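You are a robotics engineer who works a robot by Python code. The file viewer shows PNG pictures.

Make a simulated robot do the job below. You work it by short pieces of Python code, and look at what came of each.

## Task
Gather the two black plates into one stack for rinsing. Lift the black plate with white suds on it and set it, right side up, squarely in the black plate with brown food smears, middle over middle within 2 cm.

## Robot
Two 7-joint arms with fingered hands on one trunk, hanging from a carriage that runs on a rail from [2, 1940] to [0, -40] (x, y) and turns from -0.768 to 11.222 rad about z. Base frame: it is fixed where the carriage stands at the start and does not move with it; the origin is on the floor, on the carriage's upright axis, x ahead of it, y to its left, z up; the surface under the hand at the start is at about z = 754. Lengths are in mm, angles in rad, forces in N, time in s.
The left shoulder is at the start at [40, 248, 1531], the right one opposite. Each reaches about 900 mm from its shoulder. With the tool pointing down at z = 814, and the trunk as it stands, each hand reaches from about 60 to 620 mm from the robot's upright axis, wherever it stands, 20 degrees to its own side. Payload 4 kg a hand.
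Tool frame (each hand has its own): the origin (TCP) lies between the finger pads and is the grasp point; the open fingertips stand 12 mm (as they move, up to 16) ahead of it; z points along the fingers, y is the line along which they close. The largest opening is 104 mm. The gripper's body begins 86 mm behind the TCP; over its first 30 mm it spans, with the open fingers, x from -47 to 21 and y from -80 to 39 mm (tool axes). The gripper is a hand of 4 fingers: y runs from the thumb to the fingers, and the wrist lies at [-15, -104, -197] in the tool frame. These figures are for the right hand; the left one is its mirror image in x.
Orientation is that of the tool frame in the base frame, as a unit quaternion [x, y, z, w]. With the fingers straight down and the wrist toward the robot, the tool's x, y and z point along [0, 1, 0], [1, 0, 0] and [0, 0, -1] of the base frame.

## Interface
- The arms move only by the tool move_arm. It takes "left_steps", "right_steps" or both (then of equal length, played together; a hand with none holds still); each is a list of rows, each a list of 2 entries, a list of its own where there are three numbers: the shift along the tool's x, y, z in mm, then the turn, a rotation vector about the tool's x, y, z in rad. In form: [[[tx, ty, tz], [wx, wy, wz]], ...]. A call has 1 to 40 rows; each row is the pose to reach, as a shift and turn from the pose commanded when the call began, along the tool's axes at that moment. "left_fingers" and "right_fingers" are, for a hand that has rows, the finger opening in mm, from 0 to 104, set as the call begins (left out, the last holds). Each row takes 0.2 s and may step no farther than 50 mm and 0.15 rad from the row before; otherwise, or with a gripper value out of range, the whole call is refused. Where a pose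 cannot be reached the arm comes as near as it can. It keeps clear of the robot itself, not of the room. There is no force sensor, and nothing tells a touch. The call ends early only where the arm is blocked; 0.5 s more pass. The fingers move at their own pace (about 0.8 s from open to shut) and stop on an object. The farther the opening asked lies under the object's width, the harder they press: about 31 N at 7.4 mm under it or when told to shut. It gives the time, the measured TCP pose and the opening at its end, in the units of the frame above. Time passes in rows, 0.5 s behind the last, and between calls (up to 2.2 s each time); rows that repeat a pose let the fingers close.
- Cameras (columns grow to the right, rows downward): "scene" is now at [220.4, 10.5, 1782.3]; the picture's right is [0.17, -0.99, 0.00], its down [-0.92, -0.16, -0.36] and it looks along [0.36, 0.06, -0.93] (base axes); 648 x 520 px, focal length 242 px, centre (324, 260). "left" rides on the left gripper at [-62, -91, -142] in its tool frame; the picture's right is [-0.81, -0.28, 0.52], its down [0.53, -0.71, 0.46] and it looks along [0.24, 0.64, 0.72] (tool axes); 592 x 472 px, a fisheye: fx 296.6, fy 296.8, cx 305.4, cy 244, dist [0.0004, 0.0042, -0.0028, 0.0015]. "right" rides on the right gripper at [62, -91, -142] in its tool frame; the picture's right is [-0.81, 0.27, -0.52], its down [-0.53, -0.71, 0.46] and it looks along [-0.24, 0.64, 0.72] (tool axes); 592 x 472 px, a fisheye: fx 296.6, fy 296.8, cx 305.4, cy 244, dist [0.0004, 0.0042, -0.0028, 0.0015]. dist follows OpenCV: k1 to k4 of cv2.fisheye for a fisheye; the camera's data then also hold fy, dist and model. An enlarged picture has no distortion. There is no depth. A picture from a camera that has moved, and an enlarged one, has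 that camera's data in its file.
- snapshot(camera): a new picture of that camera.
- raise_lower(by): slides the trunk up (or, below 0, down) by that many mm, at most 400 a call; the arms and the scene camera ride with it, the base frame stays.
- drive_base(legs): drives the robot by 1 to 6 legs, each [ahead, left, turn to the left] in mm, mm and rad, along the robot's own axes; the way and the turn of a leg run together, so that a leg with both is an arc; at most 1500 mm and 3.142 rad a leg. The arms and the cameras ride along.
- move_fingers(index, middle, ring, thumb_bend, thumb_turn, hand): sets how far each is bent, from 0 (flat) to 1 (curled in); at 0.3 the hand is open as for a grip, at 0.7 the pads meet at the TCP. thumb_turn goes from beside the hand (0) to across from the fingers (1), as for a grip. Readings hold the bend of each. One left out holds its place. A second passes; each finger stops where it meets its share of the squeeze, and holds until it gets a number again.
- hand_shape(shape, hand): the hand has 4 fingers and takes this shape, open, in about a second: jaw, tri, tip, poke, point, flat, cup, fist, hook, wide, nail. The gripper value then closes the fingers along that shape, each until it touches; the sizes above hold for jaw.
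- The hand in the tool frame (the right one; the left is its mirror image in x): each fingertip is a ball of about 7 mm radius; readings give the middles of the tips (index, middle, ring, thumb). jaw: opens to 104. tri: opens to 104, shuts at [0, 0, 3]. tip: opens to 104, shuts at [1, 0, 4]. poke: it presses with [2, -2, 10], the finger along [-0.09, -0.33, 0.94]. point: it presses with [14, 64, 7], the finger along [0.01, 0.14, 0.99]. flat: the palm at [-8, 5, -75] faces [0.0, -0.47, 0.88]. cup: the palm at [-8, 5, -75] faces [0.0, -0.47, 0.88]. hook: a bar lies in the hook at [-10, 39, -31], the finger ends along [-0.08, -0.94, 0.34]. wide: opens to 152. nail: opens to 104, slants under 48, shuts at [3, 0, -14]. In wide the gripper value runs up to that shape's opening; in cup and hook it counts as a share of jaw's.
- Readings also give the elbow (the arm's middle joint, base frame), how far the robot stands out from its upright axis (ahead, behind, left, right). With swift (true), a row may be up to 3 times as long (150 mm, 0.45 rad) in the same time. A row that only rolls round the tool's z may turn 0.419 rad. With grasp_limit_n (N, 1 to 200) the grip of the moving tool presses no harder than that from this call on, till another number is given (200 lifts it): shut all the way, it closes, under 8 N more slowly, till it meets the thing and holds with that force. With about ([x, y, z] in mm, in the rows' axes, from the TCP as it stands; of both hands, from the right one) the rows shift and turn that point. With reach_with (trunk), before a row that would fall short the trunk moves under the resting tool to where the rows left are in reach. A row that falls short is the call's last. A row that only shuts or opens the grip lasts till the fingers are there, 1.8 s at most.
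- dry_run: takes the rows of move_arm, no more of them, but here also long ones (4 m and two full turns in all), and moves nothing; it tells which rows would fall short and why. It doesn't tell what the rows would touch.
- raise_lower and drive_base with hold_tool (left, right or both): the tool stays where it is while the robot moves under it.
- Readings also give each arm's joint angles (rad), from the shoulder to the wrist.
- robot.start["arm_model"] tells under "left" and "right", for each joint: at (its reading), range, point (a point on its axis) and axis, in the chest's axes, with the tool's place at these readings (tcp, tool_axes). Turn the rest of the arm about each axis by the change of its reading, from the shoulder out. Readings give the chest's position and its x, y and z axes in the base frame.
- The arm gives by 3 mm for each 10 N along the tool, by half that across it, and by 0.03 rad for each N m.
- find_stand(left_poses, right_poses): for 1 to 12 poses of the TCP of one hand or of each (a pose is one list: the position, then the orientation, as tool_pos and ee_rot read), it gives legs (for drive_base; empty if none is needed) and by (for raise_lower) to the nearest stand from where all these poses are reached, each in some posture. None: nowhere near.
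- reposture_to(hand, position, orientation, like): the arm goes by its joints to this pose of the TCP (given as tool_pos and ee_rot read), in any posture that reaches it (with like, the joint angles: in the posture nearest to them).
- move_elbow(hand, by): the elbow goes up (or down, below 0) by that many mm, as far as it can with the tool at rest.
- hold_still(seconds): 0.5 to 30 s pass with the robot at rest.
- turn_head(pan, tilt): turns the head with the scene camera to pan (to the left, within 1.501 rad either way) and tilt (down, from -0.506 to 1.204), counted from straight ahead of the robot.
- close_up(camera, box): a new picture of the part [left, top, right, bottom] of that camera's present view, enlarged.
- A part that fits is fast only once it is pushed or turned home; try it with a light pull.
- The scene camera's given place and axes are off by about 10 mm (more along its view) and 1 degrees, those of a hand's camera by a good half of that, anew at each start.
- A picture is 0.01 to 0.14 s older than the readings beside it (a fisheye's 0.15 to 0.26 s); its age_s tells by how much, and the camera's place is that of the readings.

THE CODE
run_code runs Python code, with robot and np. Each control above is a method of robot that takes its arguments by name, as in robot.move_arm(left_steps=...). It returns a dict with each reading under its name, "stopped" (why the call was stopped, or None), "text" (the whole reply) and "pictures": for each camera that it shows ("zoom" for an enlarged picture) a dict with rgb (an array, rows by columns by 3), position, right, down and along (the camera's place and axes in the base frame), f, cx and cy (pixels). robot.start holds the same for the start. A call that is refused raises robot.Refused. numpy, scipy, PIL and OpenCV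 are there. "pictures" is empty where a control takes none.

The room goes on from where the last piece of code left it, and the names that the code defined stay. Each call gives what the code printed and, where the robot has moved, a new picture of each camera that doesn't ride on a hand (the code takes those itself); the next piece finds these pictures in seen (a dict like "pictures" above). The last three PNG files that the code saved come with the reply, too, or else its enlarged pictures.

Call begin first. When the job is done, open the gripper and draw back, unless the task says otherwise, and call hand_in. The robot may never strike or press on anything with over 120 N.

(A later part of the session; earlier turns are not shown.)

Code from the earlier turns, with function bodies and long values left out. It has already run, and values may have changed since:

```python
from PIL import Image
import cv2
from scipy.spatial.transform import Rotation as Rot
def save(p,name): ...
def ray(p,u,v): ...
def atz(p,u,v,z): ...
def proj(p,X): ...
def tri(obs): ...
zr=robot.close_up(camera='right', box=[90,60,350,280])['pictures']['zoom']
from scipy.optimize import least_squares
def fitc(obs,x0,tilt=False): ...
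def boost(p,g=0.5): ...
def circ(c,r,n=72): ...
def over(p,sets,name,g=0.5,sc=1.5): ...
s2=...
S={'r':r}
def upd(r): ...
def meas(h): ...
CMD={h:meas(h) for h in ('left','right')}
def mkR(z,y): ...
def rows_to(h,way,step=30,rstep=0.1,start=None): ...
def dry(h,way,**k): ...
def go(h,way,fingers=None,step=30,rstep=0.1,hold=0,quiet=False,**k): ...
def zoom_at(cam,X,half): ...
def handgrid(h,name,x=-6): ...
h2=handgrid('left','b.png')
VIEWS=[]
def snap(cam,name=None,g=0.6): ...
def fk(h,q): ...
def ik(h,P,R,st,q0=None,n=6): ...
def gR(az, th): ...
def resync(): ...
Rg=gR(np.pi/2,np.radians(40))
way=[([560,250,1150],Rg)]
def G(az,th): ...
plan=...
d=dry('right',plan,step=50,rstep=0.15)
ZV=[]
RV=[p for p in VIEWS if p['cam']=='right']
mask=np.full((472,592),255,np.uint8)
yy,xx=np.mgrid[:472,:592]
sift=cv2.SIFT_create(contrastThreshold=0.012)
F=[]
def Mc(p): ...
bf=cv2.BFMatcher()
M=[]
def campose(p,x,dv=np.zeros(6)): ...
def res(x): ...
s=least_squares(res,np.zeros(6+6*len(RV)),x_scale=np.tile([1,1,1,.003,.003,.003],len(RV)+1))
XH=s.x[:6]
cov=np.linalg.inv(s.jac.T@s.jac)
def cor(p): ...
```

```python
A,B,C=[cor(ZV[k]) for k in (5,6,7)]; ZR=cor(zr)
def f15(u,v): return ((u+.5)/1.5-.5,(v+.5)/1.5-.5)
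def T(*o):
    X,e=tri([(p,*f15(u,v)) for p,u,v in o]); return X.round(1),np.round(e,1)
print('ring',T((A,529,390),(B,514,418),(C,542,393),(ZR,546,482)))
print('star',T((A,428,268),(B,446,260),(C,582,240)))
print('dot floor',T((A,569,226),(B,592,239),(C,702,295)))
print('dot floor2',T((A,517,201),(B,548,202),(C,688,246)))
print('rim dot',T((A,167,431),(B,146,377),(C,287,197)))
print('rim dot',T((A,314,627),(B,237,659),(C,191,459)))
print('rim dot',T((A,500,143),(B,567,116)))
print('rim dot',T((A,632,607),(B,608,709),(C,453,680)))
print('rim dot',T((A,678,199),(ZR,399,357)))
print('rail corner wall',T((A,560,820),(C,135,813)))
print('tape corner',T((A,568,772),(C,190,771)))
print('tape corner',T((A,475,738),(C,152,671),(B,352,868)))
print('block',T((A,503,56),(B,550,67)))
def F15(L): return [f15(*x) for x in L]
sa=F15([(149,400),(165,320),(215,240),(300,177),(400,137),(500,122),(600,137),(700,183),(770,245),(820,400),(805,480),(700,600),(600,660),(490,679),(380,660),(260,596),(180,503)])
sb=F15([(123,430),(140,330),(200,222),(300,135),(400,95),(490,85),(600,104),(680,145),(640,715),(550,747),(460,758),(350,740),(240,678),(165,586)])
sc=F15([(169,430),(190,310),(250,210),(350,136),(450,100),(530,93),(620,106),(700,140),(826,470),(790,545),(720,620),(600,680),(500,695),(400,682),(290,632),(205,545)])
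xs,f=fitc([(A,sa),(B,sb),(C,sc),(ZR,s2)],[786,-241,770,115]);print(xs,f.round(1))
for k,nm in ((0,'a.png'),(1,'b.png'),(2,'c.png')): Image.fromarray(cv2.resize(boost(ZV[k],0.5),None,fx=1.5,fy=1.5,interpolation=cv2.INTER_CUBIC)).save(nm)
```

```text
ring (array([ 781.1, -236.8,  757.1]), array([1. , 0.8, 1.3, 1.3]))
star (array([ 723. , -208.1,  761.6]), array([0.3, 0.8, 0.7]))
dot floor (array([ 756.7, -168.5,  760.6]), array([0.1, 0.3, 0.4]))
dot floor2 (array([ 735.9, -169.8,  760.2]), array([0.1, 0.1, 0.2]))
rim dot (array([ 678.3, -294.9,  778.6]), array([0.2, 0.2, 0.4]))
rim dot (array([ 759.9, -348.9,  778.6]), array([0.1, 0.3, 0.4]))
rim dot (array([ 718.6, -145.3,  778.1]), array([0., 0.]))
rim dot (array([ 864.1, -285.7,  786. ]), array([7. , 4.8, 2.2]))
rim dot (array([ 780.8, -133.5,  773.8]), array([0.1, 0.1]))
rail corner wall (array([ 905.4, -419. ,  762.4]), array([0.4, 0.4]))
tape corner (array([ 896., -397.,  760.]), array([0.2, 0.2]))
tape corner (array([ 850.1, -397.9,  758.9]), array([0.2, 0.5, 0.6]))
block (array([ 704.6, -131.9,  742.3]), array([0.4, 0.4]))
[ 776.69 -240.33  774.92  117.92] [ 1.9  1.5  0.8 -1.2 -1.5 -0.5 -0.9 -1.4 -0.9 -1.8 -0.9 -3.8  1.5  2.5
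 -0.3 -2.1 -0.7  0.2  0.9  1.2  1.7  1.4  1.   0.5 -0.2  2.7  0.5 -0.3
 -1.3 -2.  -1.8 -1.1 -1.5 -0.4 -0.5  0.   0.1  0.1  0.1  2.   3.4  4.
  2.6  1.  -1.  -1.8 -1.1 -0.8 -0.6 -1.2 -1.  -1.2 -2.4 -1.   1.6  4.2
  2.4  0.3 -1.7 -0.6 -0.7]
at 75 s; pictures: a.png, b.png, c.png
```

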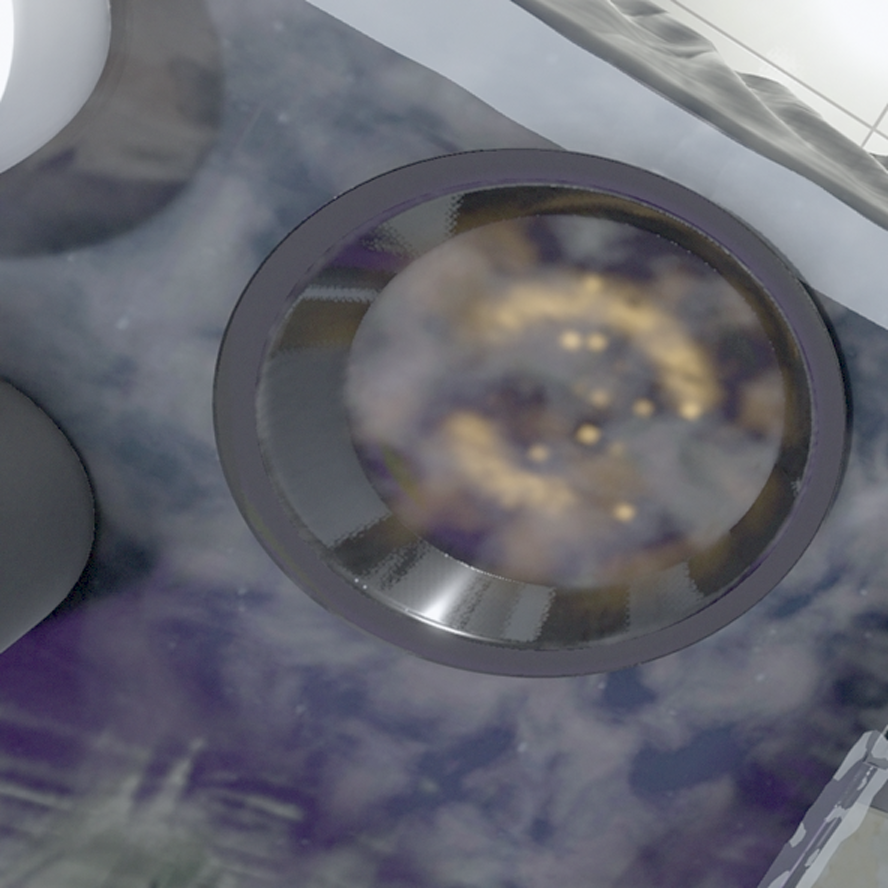

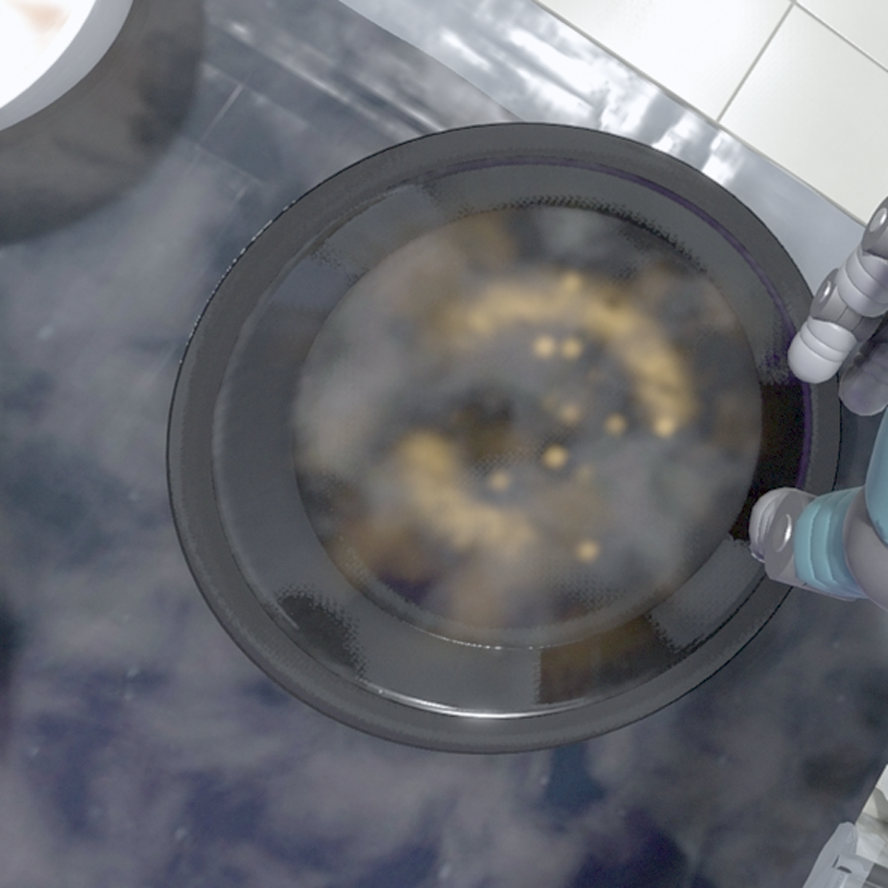

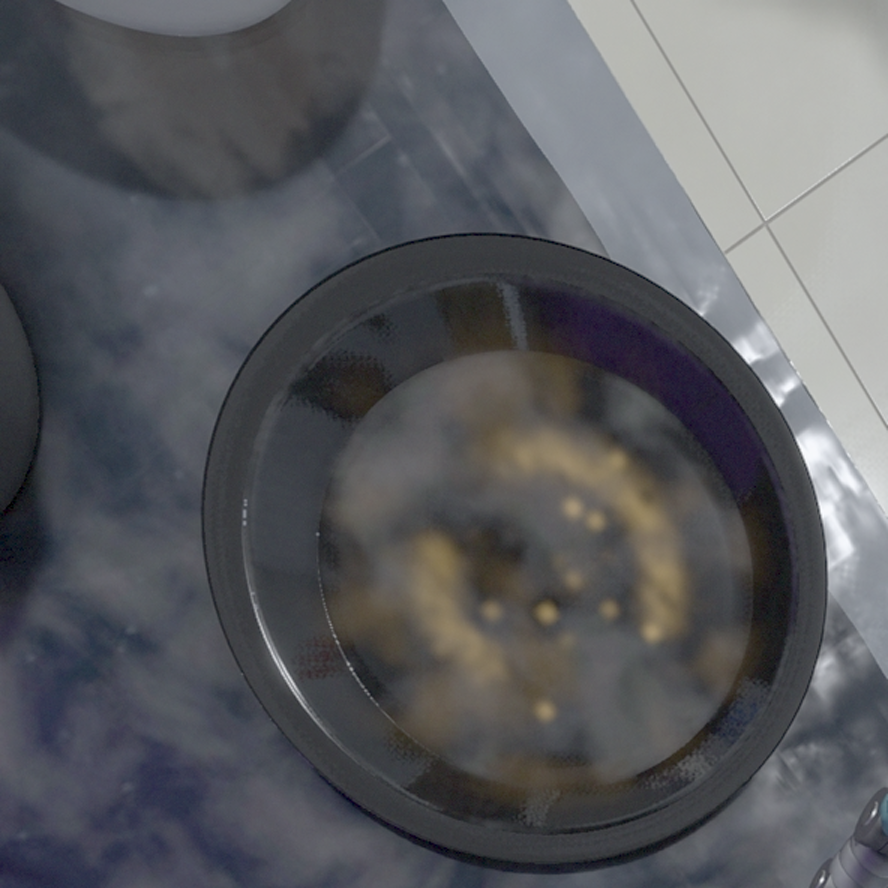

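```python
D0,D1,D2=[cor(ZV[k]) for k in (0,1,2)]
print('dot',T((D0,589,434),(D1,555,457),(D2,546,612)))
print('dot',T((D0,625,512),(D1,588,550),(D2,545,711)))
print('dot',T((D0,571,340),(D1,544,347),(D2,573,507)))
print('counter speck',T((D0,123,323),(D1,45,331),(D2,152,291)))
print('counter speck',T((D0,521,747),(D1,181,832)), T((D0,283,552),(D1,131,673),(D2,35,658)))
o0=F15([(213,400),(240,295),(335,198),(430,158),(520,148),(640,167),(750,228),(825,320),(847,420),(820,530),(740,618),(640,664),(540,677),(420,657),(310,598),(240,510)])
o1=F15([(167,460),(190,335),(290,205),(400,144),(520,122),(640,143),(750,208),(810,290),(790,590),(700,685),(600,737),(490,754),(380,734),(270,675),(195,575)])
o2=F15([(202,500),(228,390),(300,300),(400,246),(490,233),(600,255),(700,314),(790,430),(828,580),(800,710),(700,825),(560,866),(430,843),(320,775),(240,660)])
xd,f=fitc([(D0,o0),(D1,o1),(D2,o2)],[444,14,778,118]);print('outer',xd,f.round(1))
i0=F15([(257,400),(290,300),(400,211),(530,184),(680,215),(780,305),(812,420),(770,545),(660,628),(540,650),(430,625),(330,560)])
i1=F15([(212,440),(240,330),(420,180),(540,160),(680,198),(812,430),(690,655),(500,716),(370,688),(260,600)])
i2=F15([(244,510),(275,395),(370,305),(490,275),(640,315),(745,420),(795,580),(750,730),(560,833),(400,785),(290,680)])
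x,f=fitc([(D0,i0),(D1,i1),(D2,i2)],[444,14,778,105]);print('inner',x,f.round(1))
f0=F15([(345,390),(380,292),(460,231),(560,214),(680,243),(765,330),(783,420),(740,520),(660,575),(570,586),(470,565),(390,508)])
f1=F15([(294,420),(330,310),(430,228),(550,205),(680,248),(750,340),(762,430),(730,535),(640,615),(500,647),(400,615),(325,530)])
f2=F15([(318,540),(345,440),(420,372),(520,350),(640,390),(725,480),(753,600),(720,710),(640,775),(440,765),(350,665)])
x,f=fitc([(D0,f0),(D1,f1),(D2,f2)],[444,14,760,85]);print('floor',x,f.round(1))
# rails in full views
for k,nm in ((10,'a.png'),(11,'b.png')):
    q=cor(VIEWS[k]); sets=[np.array([[x,-104,z] for x in range(660,900,10)]) for z in (750,)]+[np.array([[905,y,760] for y in range(-420,-140,10)]),circ([776.5,-240,778],117)]
    over(q,sets,nm,g=0.6,sc=2)
```

```text
dot (array([453.7,   2.1, 758.9]), array([0.2, 0.2, 0.3]))
dot (array([484.9, -24.5, 758.7]), array([0.2, 0.2, 0. ]))
dot (array([427.3,  37.5, 759.1]), array([0.1, 0.4, 0.3]))
counter speck (array([284.9, -40.5, 754.6]), array([0.2, 0.5, 0.5]))
counter speck (array([ 458.5, -120. ,  804.2]), array([45.6, 45.6])) (array([ 346.9, -180. ,  697.5]), array([ 9.4, 12.2, 20.4]))
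outer [444.65   9.98 777.85 117.1 ] [ 0.5  0.6  0.1  0.2 -0.1  0.2  0.1  0.7 -0.2  0.2  0.2 -0.   0.   0.3
  1.1  0.5  0.1  0.6  0.2 -0.1 -0.  -0.5 -0.1 -0.9 -0.9 -0.4  0.3 -0.1
 -1.2 -0.5 -0.5 -0.1  0.2 -0.6 -0.4  0.1  0.2  0.3 -0.5 -0.2  0.1  1.3
  0.8  0.4  0.2 -1.8]
inner [444.15  10.13 777.04 103.54] [ 0.3 -0.3 -1.2 -0.9  1.6  0.9 -1.3 -1.2  0.3  1.1 -0.7 -1.4  1.   1.3
 -0.8 -0.5  0.1  0.8  1.3  0.2 -0.1  0.5  0.   0.8  0.2  0.2  0.6 -0.7
 -0.5 -0.1  0.8 -1.7 -0.5]
floor [444.55  10.26 758.93  87.72] [ 0.2  0.6  0.9 -0.1  0.5 -0.8 -1.3 -0.   1.6 -0.4 -0.   0.3 -0.4  1.
  0.5 -0.1  0.5  0.  -0.7  0.9 -0.3 -0.3 -1.1 -3.2 -0.4  0.7  0.2  0.
 -0.8 -0.4 -0.8  0.6  0.5  2.6 -0.6]
at 75 s; pictures: a.png, b.png
```

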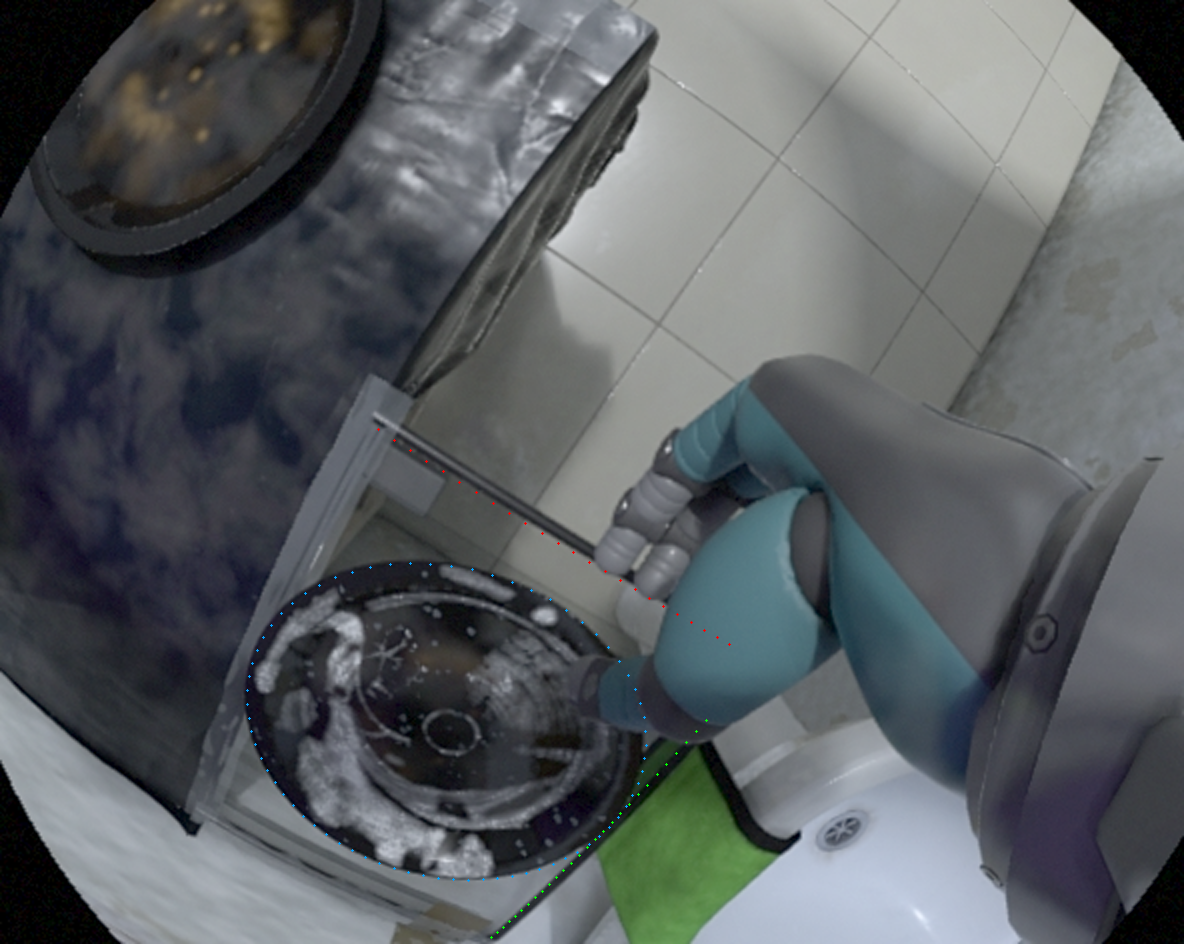

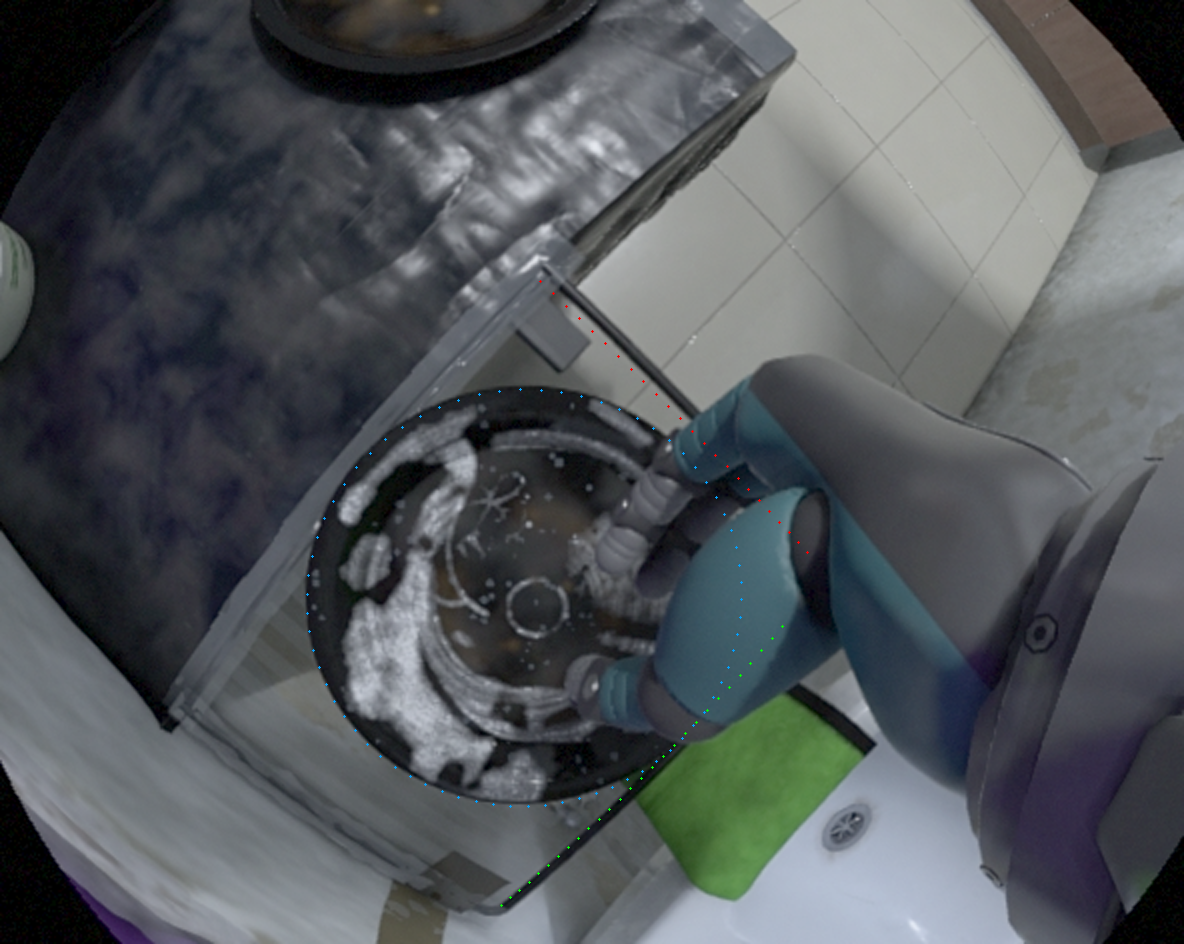

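```python
r=upd(robot.turn_head(pan=0.45,tilt=1.15))
sc=robot.snapshot(camera='scene')['pictures']['scene']
pL,RL=CMD['left']; v=pL-sc['position']; v/=np.linalg.norm(v)
z=RL.apply([0,0,1]); z-=v*(z@v); z/=np.linalg.norm(z); Rv=mkR(z,np.cross(z,v))
go('left',[(pL,Rv)],fingers=60)
def profile(h='left',xoff=0,sc=5):
    p,R=meas(h); q=zoom_at('scene',p+R.apply([0,20,-30]),36)
    ys=np.arange(-45,85,1/sc); zs_=np.arange(-110,30,1/sc)
    Z,Y=np.meshgrid(zs_,ys); X=p+R.apply(np.stack([np.full(Z.size,xoff),Y.ravel(),Z.ravel()],1))
    uv=proj(q,X)+np.array([-15,-38])/1.6*q['f']/h2['f']
    im=cv2.remap(boost(q,0.7),uv[:,0].reshape(Z.shape).astype(np.float32),uv[:,1].reshape(Z.shape).astype(np.float32),cv2.INTER_CUBIC)
    for y in range(-40,81,10):
        for z in range(-100,30,10): cv2.circle(im,(int((z+110)*sc),int((y+45)*sc)),2 if (y==0 or z==0) else 1,(255,0,0),-1)
    for t in S['r'][h+'_fingertips']: cv2.circle(im,(int((t[2]+110)*sc),int((t[1]+45)*sc)),3,(0,255,0),-1)
    return im
ims=[]
for fb,tb in ((0.3,0.8),(0.3,0.9),(0.3,1.0),(0.45,1.0)):
    for k in range(2): r=upd(robot.move_fingers(index=fb,middle=fb,ring=fb,thumb_bend=tb,hand='left'))
    print(fb,tb,r['left_bend'],r['left_fingertips']); ims.append(profile())
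Image.fromarray(np.vstack([np.hstack(ims[:2]),np.hstack(ims[2:])])).save('a.png')
```

```text
left at [135.9 720.8 988.6] err [ 1.7  0.2 -1.4] rot err 0.001 w 58.5 elbow [-342.0, 433.3, 970.6] q [-0.555, 0.457, 0.021, 2.091, 0.37, 0.417, 1.131] chest [-0.5, 221.3, 1234.1]
0.3 0.8 [0.32, 0.3, 0.3, 0.82, 1.0] [[-5.6, 55.9, 3.9], [11.2, 58.7, 4.5], [27.0, 59.9, -0.2], [-6.9, 9.5, -4.3]]
0.3 0.9 [0.31, 0.3, 0.3, 0.97, 0.82] [[-6.3, 56.7, 2.6], [11.2, 58.7, 4.5], [27.0, 59.9, -0.2], [-3.6, 20.5, -12.0]]
0.3 1.0 [0.31, 0.3, 0.3, 1.0, 0.77] [[-6.3, 56.7, 2.6], [11.2, 58.7, 4.5], [27.0, 59.9, -0.2], [-7.0, 30.4, -20.1]]
0.45 1.0 [0.33, 0.45, 0.45, 1.0, 0.79] [[-7.2, 53.5, 4.5], [11.1, 40.1, 3.5], [28.3, 39.5, -0.4], [-6.4, 30.0, -20.4]]
at 87 s; pictures: scene, a.png
```

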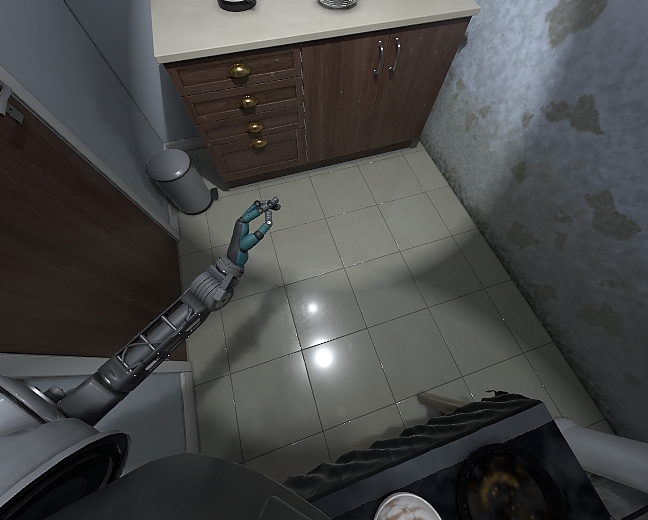

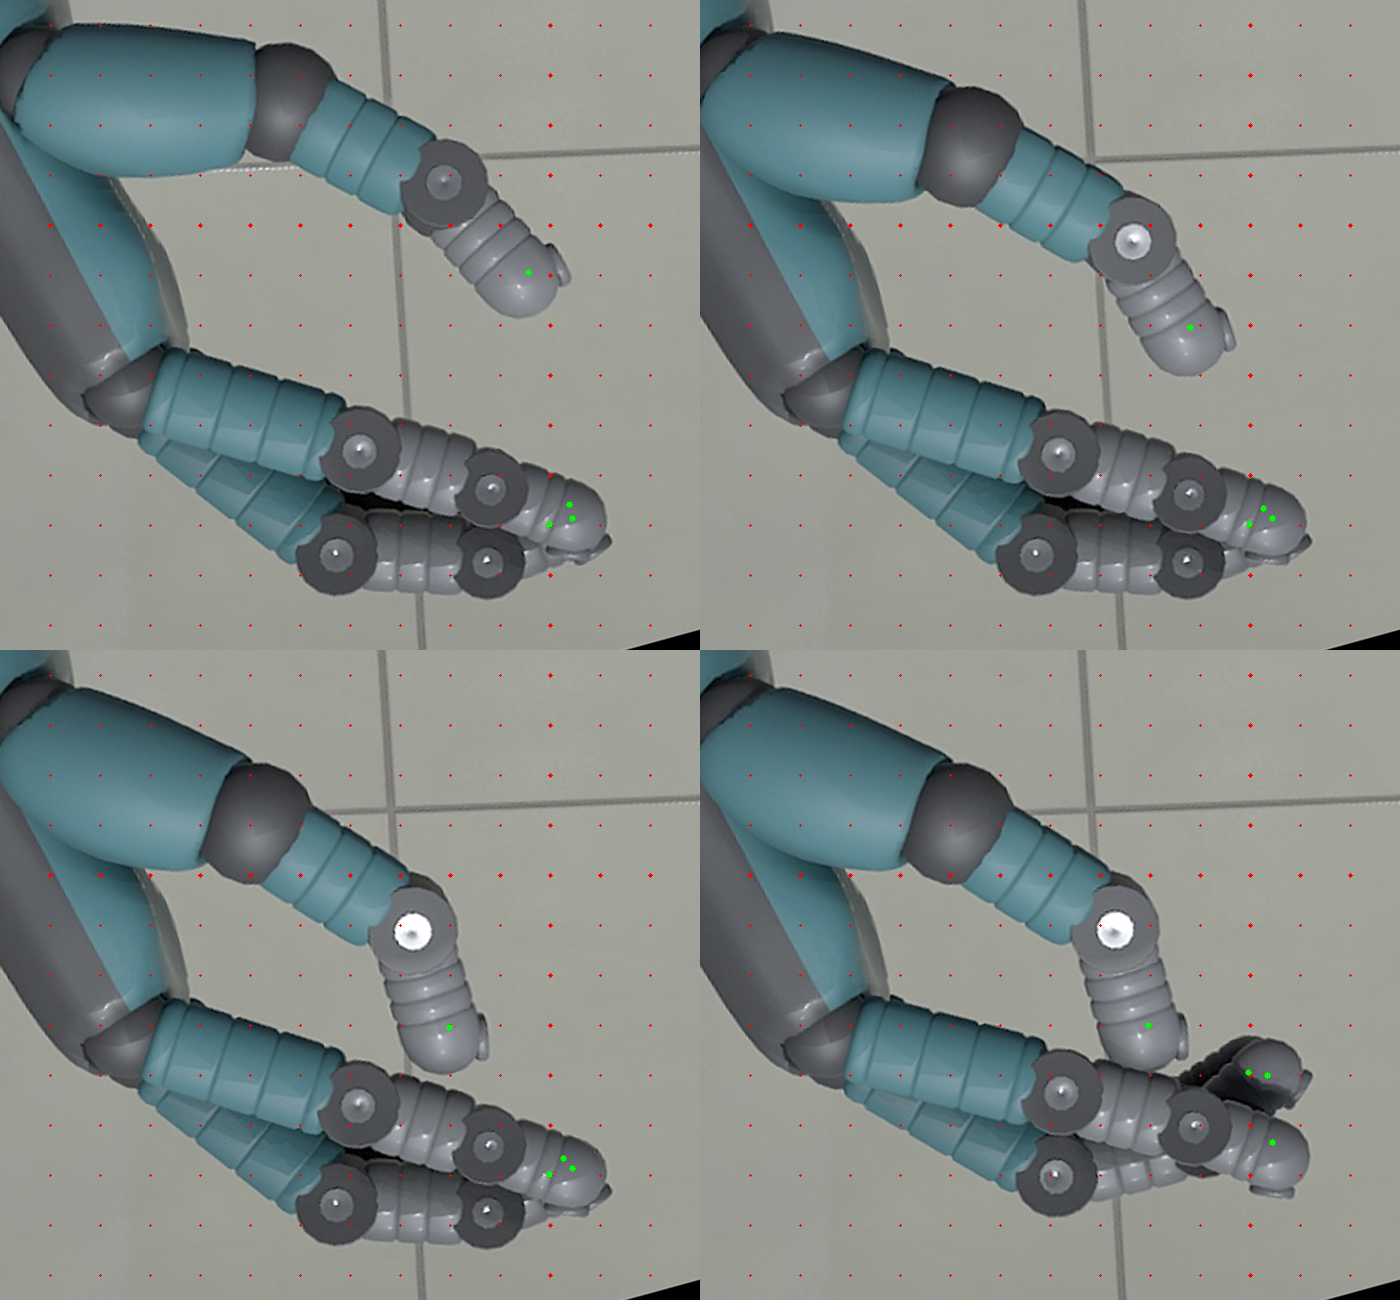

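```python
ims=[]
r=upd(robot.move_fingers(index=0.25,middle=0.25,ring=0.25,thumb_bend=0.5,hand='left'))
for tb,tt in ((0.9,1.0),(0.9,0.9),(0.9,0.8),(0.85,1.0),(0.95,1.0)):
    for k in range(2): r=upd(robot.move_fingers(thumb_bend=tb,thumb_turn=tt,hand='left'))
    print(tb,tt,r['left_bend'],r['left_fingertips'][3])
r=upd(robot.move_fingers(thumb_bend=0.5,thumb_turn=1,hand='left'))
for fb in (0.42,0.46,0.5,0.54):
    for k in range(2): r=upd(robot.move_fingers(index=fb,middle=fb,ring=fb,hand='left'))
    print(fb,r['left_bend'],r['left_fingertips']); ims.append(profile())
Image.fromarray(np.vstack([np.hstack(ims[:2]),np.hstack(ims[2:])])).save('a.png')
```

```text
0.9 1.0 [0.26, 0.25, 0.25, 1.0, 0.54] [-29.0, 16.0, -12.3]
0.9 0.9 [0.26, 0.25, 0.25, 1.0, 0.25] [-54.4, 21.8, -24.5]
0.9 0.8 [0.26, 0.25, 0.25, 0.98, 0.29] [-45.1, 27.7, -30.2]
0.85 1.0 [0.26, 0.25, 0.25, 0.89, 0.32] [-51.9, 21.1, -26.8]
0.95 1.0 [0.26, 0.25, 0.25, 1.0, 0.31] [-38.4, 32.7, -34.0]
0.42 [0.32, 0.42, 0.42, 0.47, 1.0] [[-6.6, 55.4, 3.9], [11.3, 43.5, 4.6], [27.9, 43.6, 0.3], [0.3, -34.1, 3.3]]
0.46 [0.46, 0.45, 0.46, 0.48, 1.0] [[-6.1, 38.2, 4.4], [10.6, 38.3, 3.6], [28.1, 39.0, -0.1], [0.3, -34.1, 3.3]]
0.5 [0.49, 0.5, 0.5, 0.51, 1.0] [[-6.2, 34.2, 4.0], [11.2, 33.4, 3.7], [28.1, 33.6, -0.1], [0.3, -34.1, 3.3]]
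0.54 [0.54, 0.54, 0.54, 0.51, 1.0] [[-5.6, 28.1, 4.2], [10.6, 27.5, 4.5], [27.9, 29.0, -0.1], [0.3, -34.1, 3.3]]
at 110 s; pictures: scene, a.png
```

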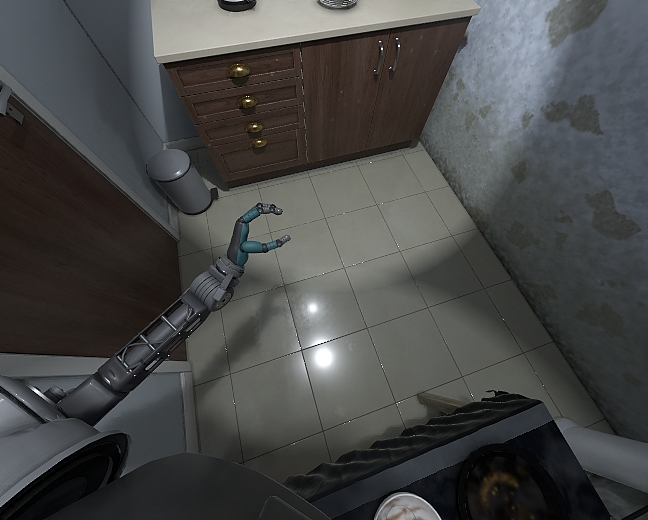

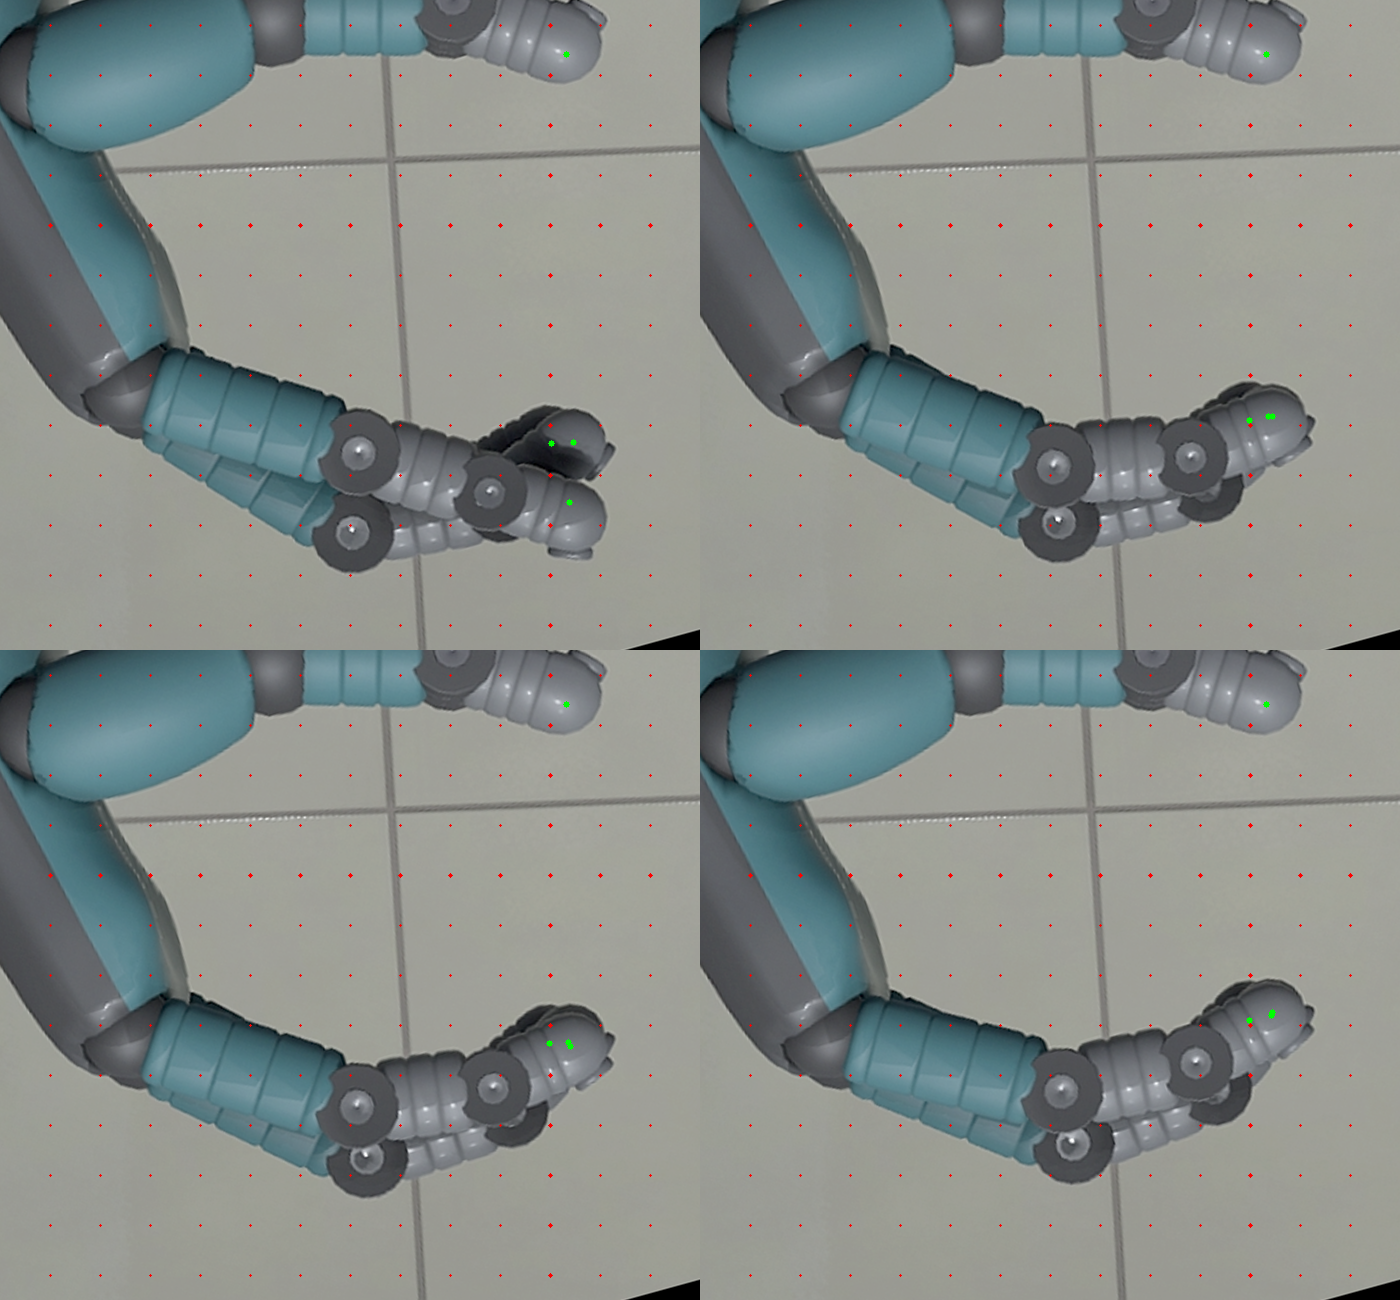

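```python
r=upd(robot.hand_shape(shape='jaw',hand='left'))
def mf(h='right',n=1,**k):
    for i in range(n): r=upd(robot.move_fingers(hand=h,**k))
    print(k,'->',r[h+'_bend'],r[h+'_fingertips']); return r
mf(index=0.5,middle=0.5,ring=0.5,thumb_bend=0.55)
for tb in (0.7,0.75,0.8,0.85,0.9,0.95,1.0,0.9,0.8,0.6,0.9): mf(thumb_bend=tb)
mf(thumb_bend=0.9)
p=snap('right','a.png')
```

```text
{'index': 0.5, 'middle': 0.5, 'ring': 0.5, 'thumb_bend': 0.55} -> [0.5, 0.5, 0.5, 0.54, 1.0] [[5.7, 32.2, 4.0], [-10.4, 32.6, 4.0], [-28.1, 33.3, 0.7], [-1.1, -28.3, 2.3]]
{'thumb_bend': 0.7} -> [0.5, 0.5, 0.5, 0.7, 1.0] [[5.7, 32.2, 4.0], [-10.4, 32.6, 4.0], [-28.1, 33.3, 0.7], [0.9, -8.6, 3.8]]
{'thumb_bend': 0.75} -> [0.5, 0.5, 0.5, 0.78, 1.0] [[5.7, 32.2, 4.0], [-10.4, 32.6, 4.0], [-28.1, 33.3, 0.7], [3.0, 0.2, 0.1]]
{'thumb_bend': 0.8} -> [0.5, 0.5, 0.5, 0.8, 1.0] [[5.7, 32.2, 4.0], [-10.4, 32.6, 4.0], [-28.1, 33.3, 0.7], [4.2, 10.7, -4.6]]
{'thumb_bend': 0.85} -> [0.5, 0.5, 0.5, 0.85, 1.0] [[5.7, 32.2, 4.0], [-10.4, 32.6, 4.0], [-28.1, 33.3, 0.7], [7.0, 19.3, -11.2]]
{'thumb_bend': 0.9} -> [0.5, 0.5, 0.5, 0.97, 0.83] [[5.7, 32.2, 4.0], [-10.4, 32.6, 4.0], [-28.1, 33.3, 0.7], [8.8, 26.1, -17.1]]
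{'thumb_bend': 0.95} -> [0.5, 0.5, 0.5, 0.89, 0.97] [[5.7, 32.2, 4.0], [-10.4, 32.6, 4.0], [-28.1, 33.3, 0.7], [5.0, 26.2, -15.8]]
{'thumb_bend': 1.0} -> [0.47, 0.5, 0.5, 1.0, 0.74] [[6.0, 36.6, 4.2], [-10.4, 32.6, 4.0], [-28.1, 33.3, 0.7], [10.6, 30.5, -27.7]]
{'thumb_bend': 0.9} -> [0.5, 0.5, 0.5, 0.95, 0.91] [[6.1, 32.8, 4.8], [-10.4, 32.6, 4.0], [-28.1, 33.3, 0.7], [5.3, 23.3, -17.1]]
{'thumb_bend': 0.8} -> [0.5, 0.5, 0.5, 0.82, 1.0] [[6.1, 32.8, 4.8], [-10.4, 32.6, 4.0], [-28.1, 33.3, 0.7], [5.1, 11.5, -4.7]]
{'thumb_bend': 0.6} -> [0.5, 0.5, 0.5, 0.6, 1.0] [[6.1, 32.8, 4.8], [-10.4, 32.6, 4.0], [-28.1, 33.3, 0.7], [0.1, -21.7, 2.7]]
{'thumb_bend': 0.9} -> [0.5, 0.5, 0.5, 0.88, 1.0] [[6.1, 32.8, 4.8], [-10.4, 32.6, 4.0], [-28.1, 33.3, 0.7], [8.2, 24.5, -18.3]]
{'thumb_bend': 0.9} -> [0.5, 0.5, 0.5, 0.89, 1.0] [[6.1, 32.8, 4.8], [-10.4, 32.6, 4.0], [-28.1, 33.3, 0.7], [7.4, 23.6, -15.4]]
at 126 s; pictures: scene, a.png
```

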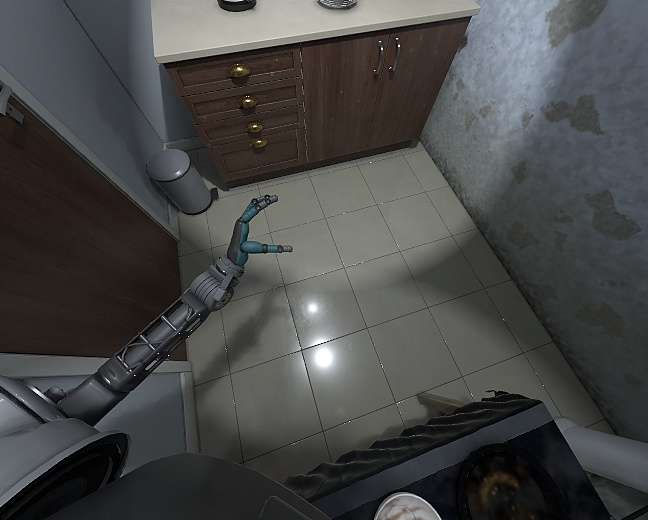

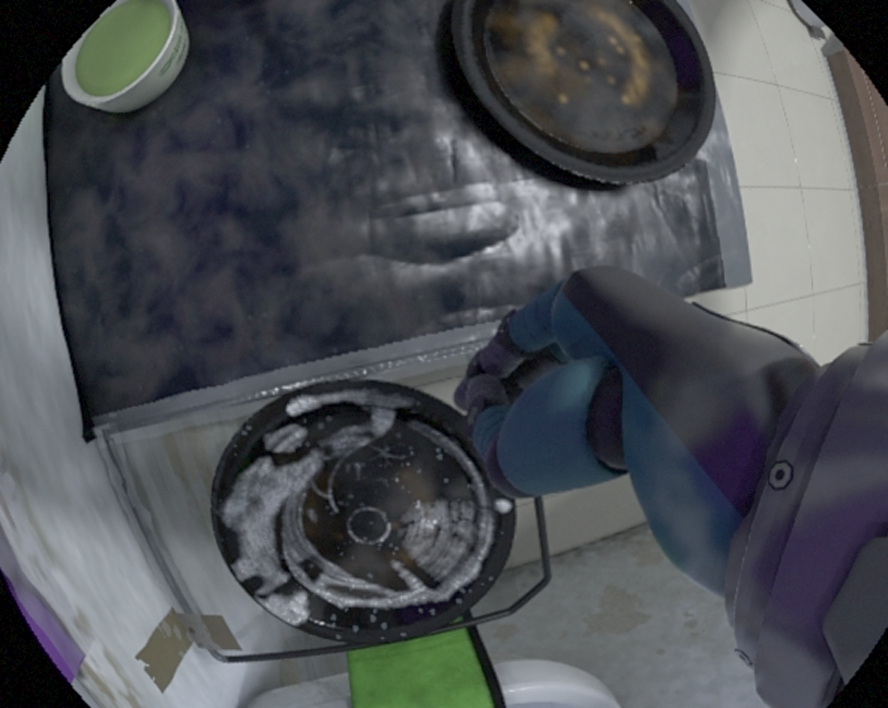

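```python
mf(thumb_bend=0.55)
def profile(h='left',xoff=0,sc=5,y0=-70):
    p,R=meas(h); q=zoom_at('scene',p+R.apply([0,y0+65,-35]),38)
    ys=np.arange(y0,y0+130,1/sc); zs_=np.arange(-110,30,1/sc)
    Z,Y=np.meshgrid(zs_,ys); X=p+R.apply(np.stack([np.full(Z.size,xoff),Y.ravel(),Z.ravel()],1))
    uv=proj(q,X)+np.array([-15,-38])/1.6*q['f']/h2['f']
    im=cv2.remap(boost(q,0.7),uv[:,0].reshape(Z.shape).astype(np.float32),uv[:,1].reshape(Z.shape).astype(np.float32),cv2.INTER_CUBIC)
    for y in range(y0,y0+131,10):
        for z in range(-100,30,10): cv2.circle(im,(int((z+110)*sc),int((y-y0)*sc)),2 if (y==0 or z==0) else 1,(255,0,0),-1)
    for t in S['r'][h+'_fingertips']: cv2.circle(im,(int((t[2]+110)*sc),int((t[1]-y0)*sc)),3,(0,255,0),-1)
    return im
mf('left',index=0.6,middle=0.6,ring=0.6,thumb_bend=0.4)
ims=[]
for fb,tb in ((0.74,0.45),(0.77,0.5),(0.8,0.55),(0.83,0.58)):
    mf('left',index=fb,middle=fb,ring=fb,thumb_bend=tb,n=2); ims.append(profile())
Image.fromarray(np.vstack([np.hstack(ims[:2]),np.hstack(ims[2:])])).save('a.png')
```

```text
{'thumb_bend': 0.55} -> [0.5, 0.5, 0.5, 0.56, 1.0] [[6.1, 32.8, 4.8], [-10.4, 32.6, 4.0], [-28.1, 33.3, 0.7], [-0.7, -28.1, 2.3]]
{'index': 0.6, 'middle': 0.6, 'ring': 0.6, 'thumb_bend': 0.4} -> [0.59, 0.6, 0.59, 0.41, 0.97] [[-5.8, 21.1, 3.1], [11.2, 21.2, 3.9], [27.6, 21.4, 1.0], [-2.4, -46.6, 2.8]]
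{'index': 0.74, 'middle': 0.74, 'ring': 0.74, 'thumb_bend': 0.45} -> [0.74, 0.74, 0.74, 0.55, 0.98] [[-6.2, -2.3, -2.1], [9.6, -1.4, -3.1], [25.7, -1.0, -7.1], [-4.1, -40.3, 2.9]]
{'index': 0.77, 'middle': 0.77, 'ring': 0.77, 'thumb_bend': 0.5} -> [0.77, 0.77, 0.77, 0.55, 0.98] [[-4.7, -8.5, -8.0], [9.9, -5.3, -9.3], [25.4, -7.6, -13.0], [-3.6, -35.2, 2.8]]
{'index': 0.8, 'middle': 0.8, 'ring': 0.8, 'thumb_bend': 0.55} -> [0.8, 0.8, 0.8, 0.55, 0.98] [[-3.9, -12.5, -14.0], [10.3, -10.1, -16.0], [24.3, -11.3, -20.2], [-4.6, -28.6, 2.9]]
{'index': 0.83, 'middle': 0.83, 'ring': 0.83, 'thumb_bend': 0.58} -> [0.83, 0.83, 0.83, 0.45, 1.0] [[-3.4, -15.1, -20.6], [9.0, -12.3, -22.6], [24.3, -13.9, -26.6], [-4.4, -26.1, 3.2]]
at 138 s; pictures: scene, a.png
```

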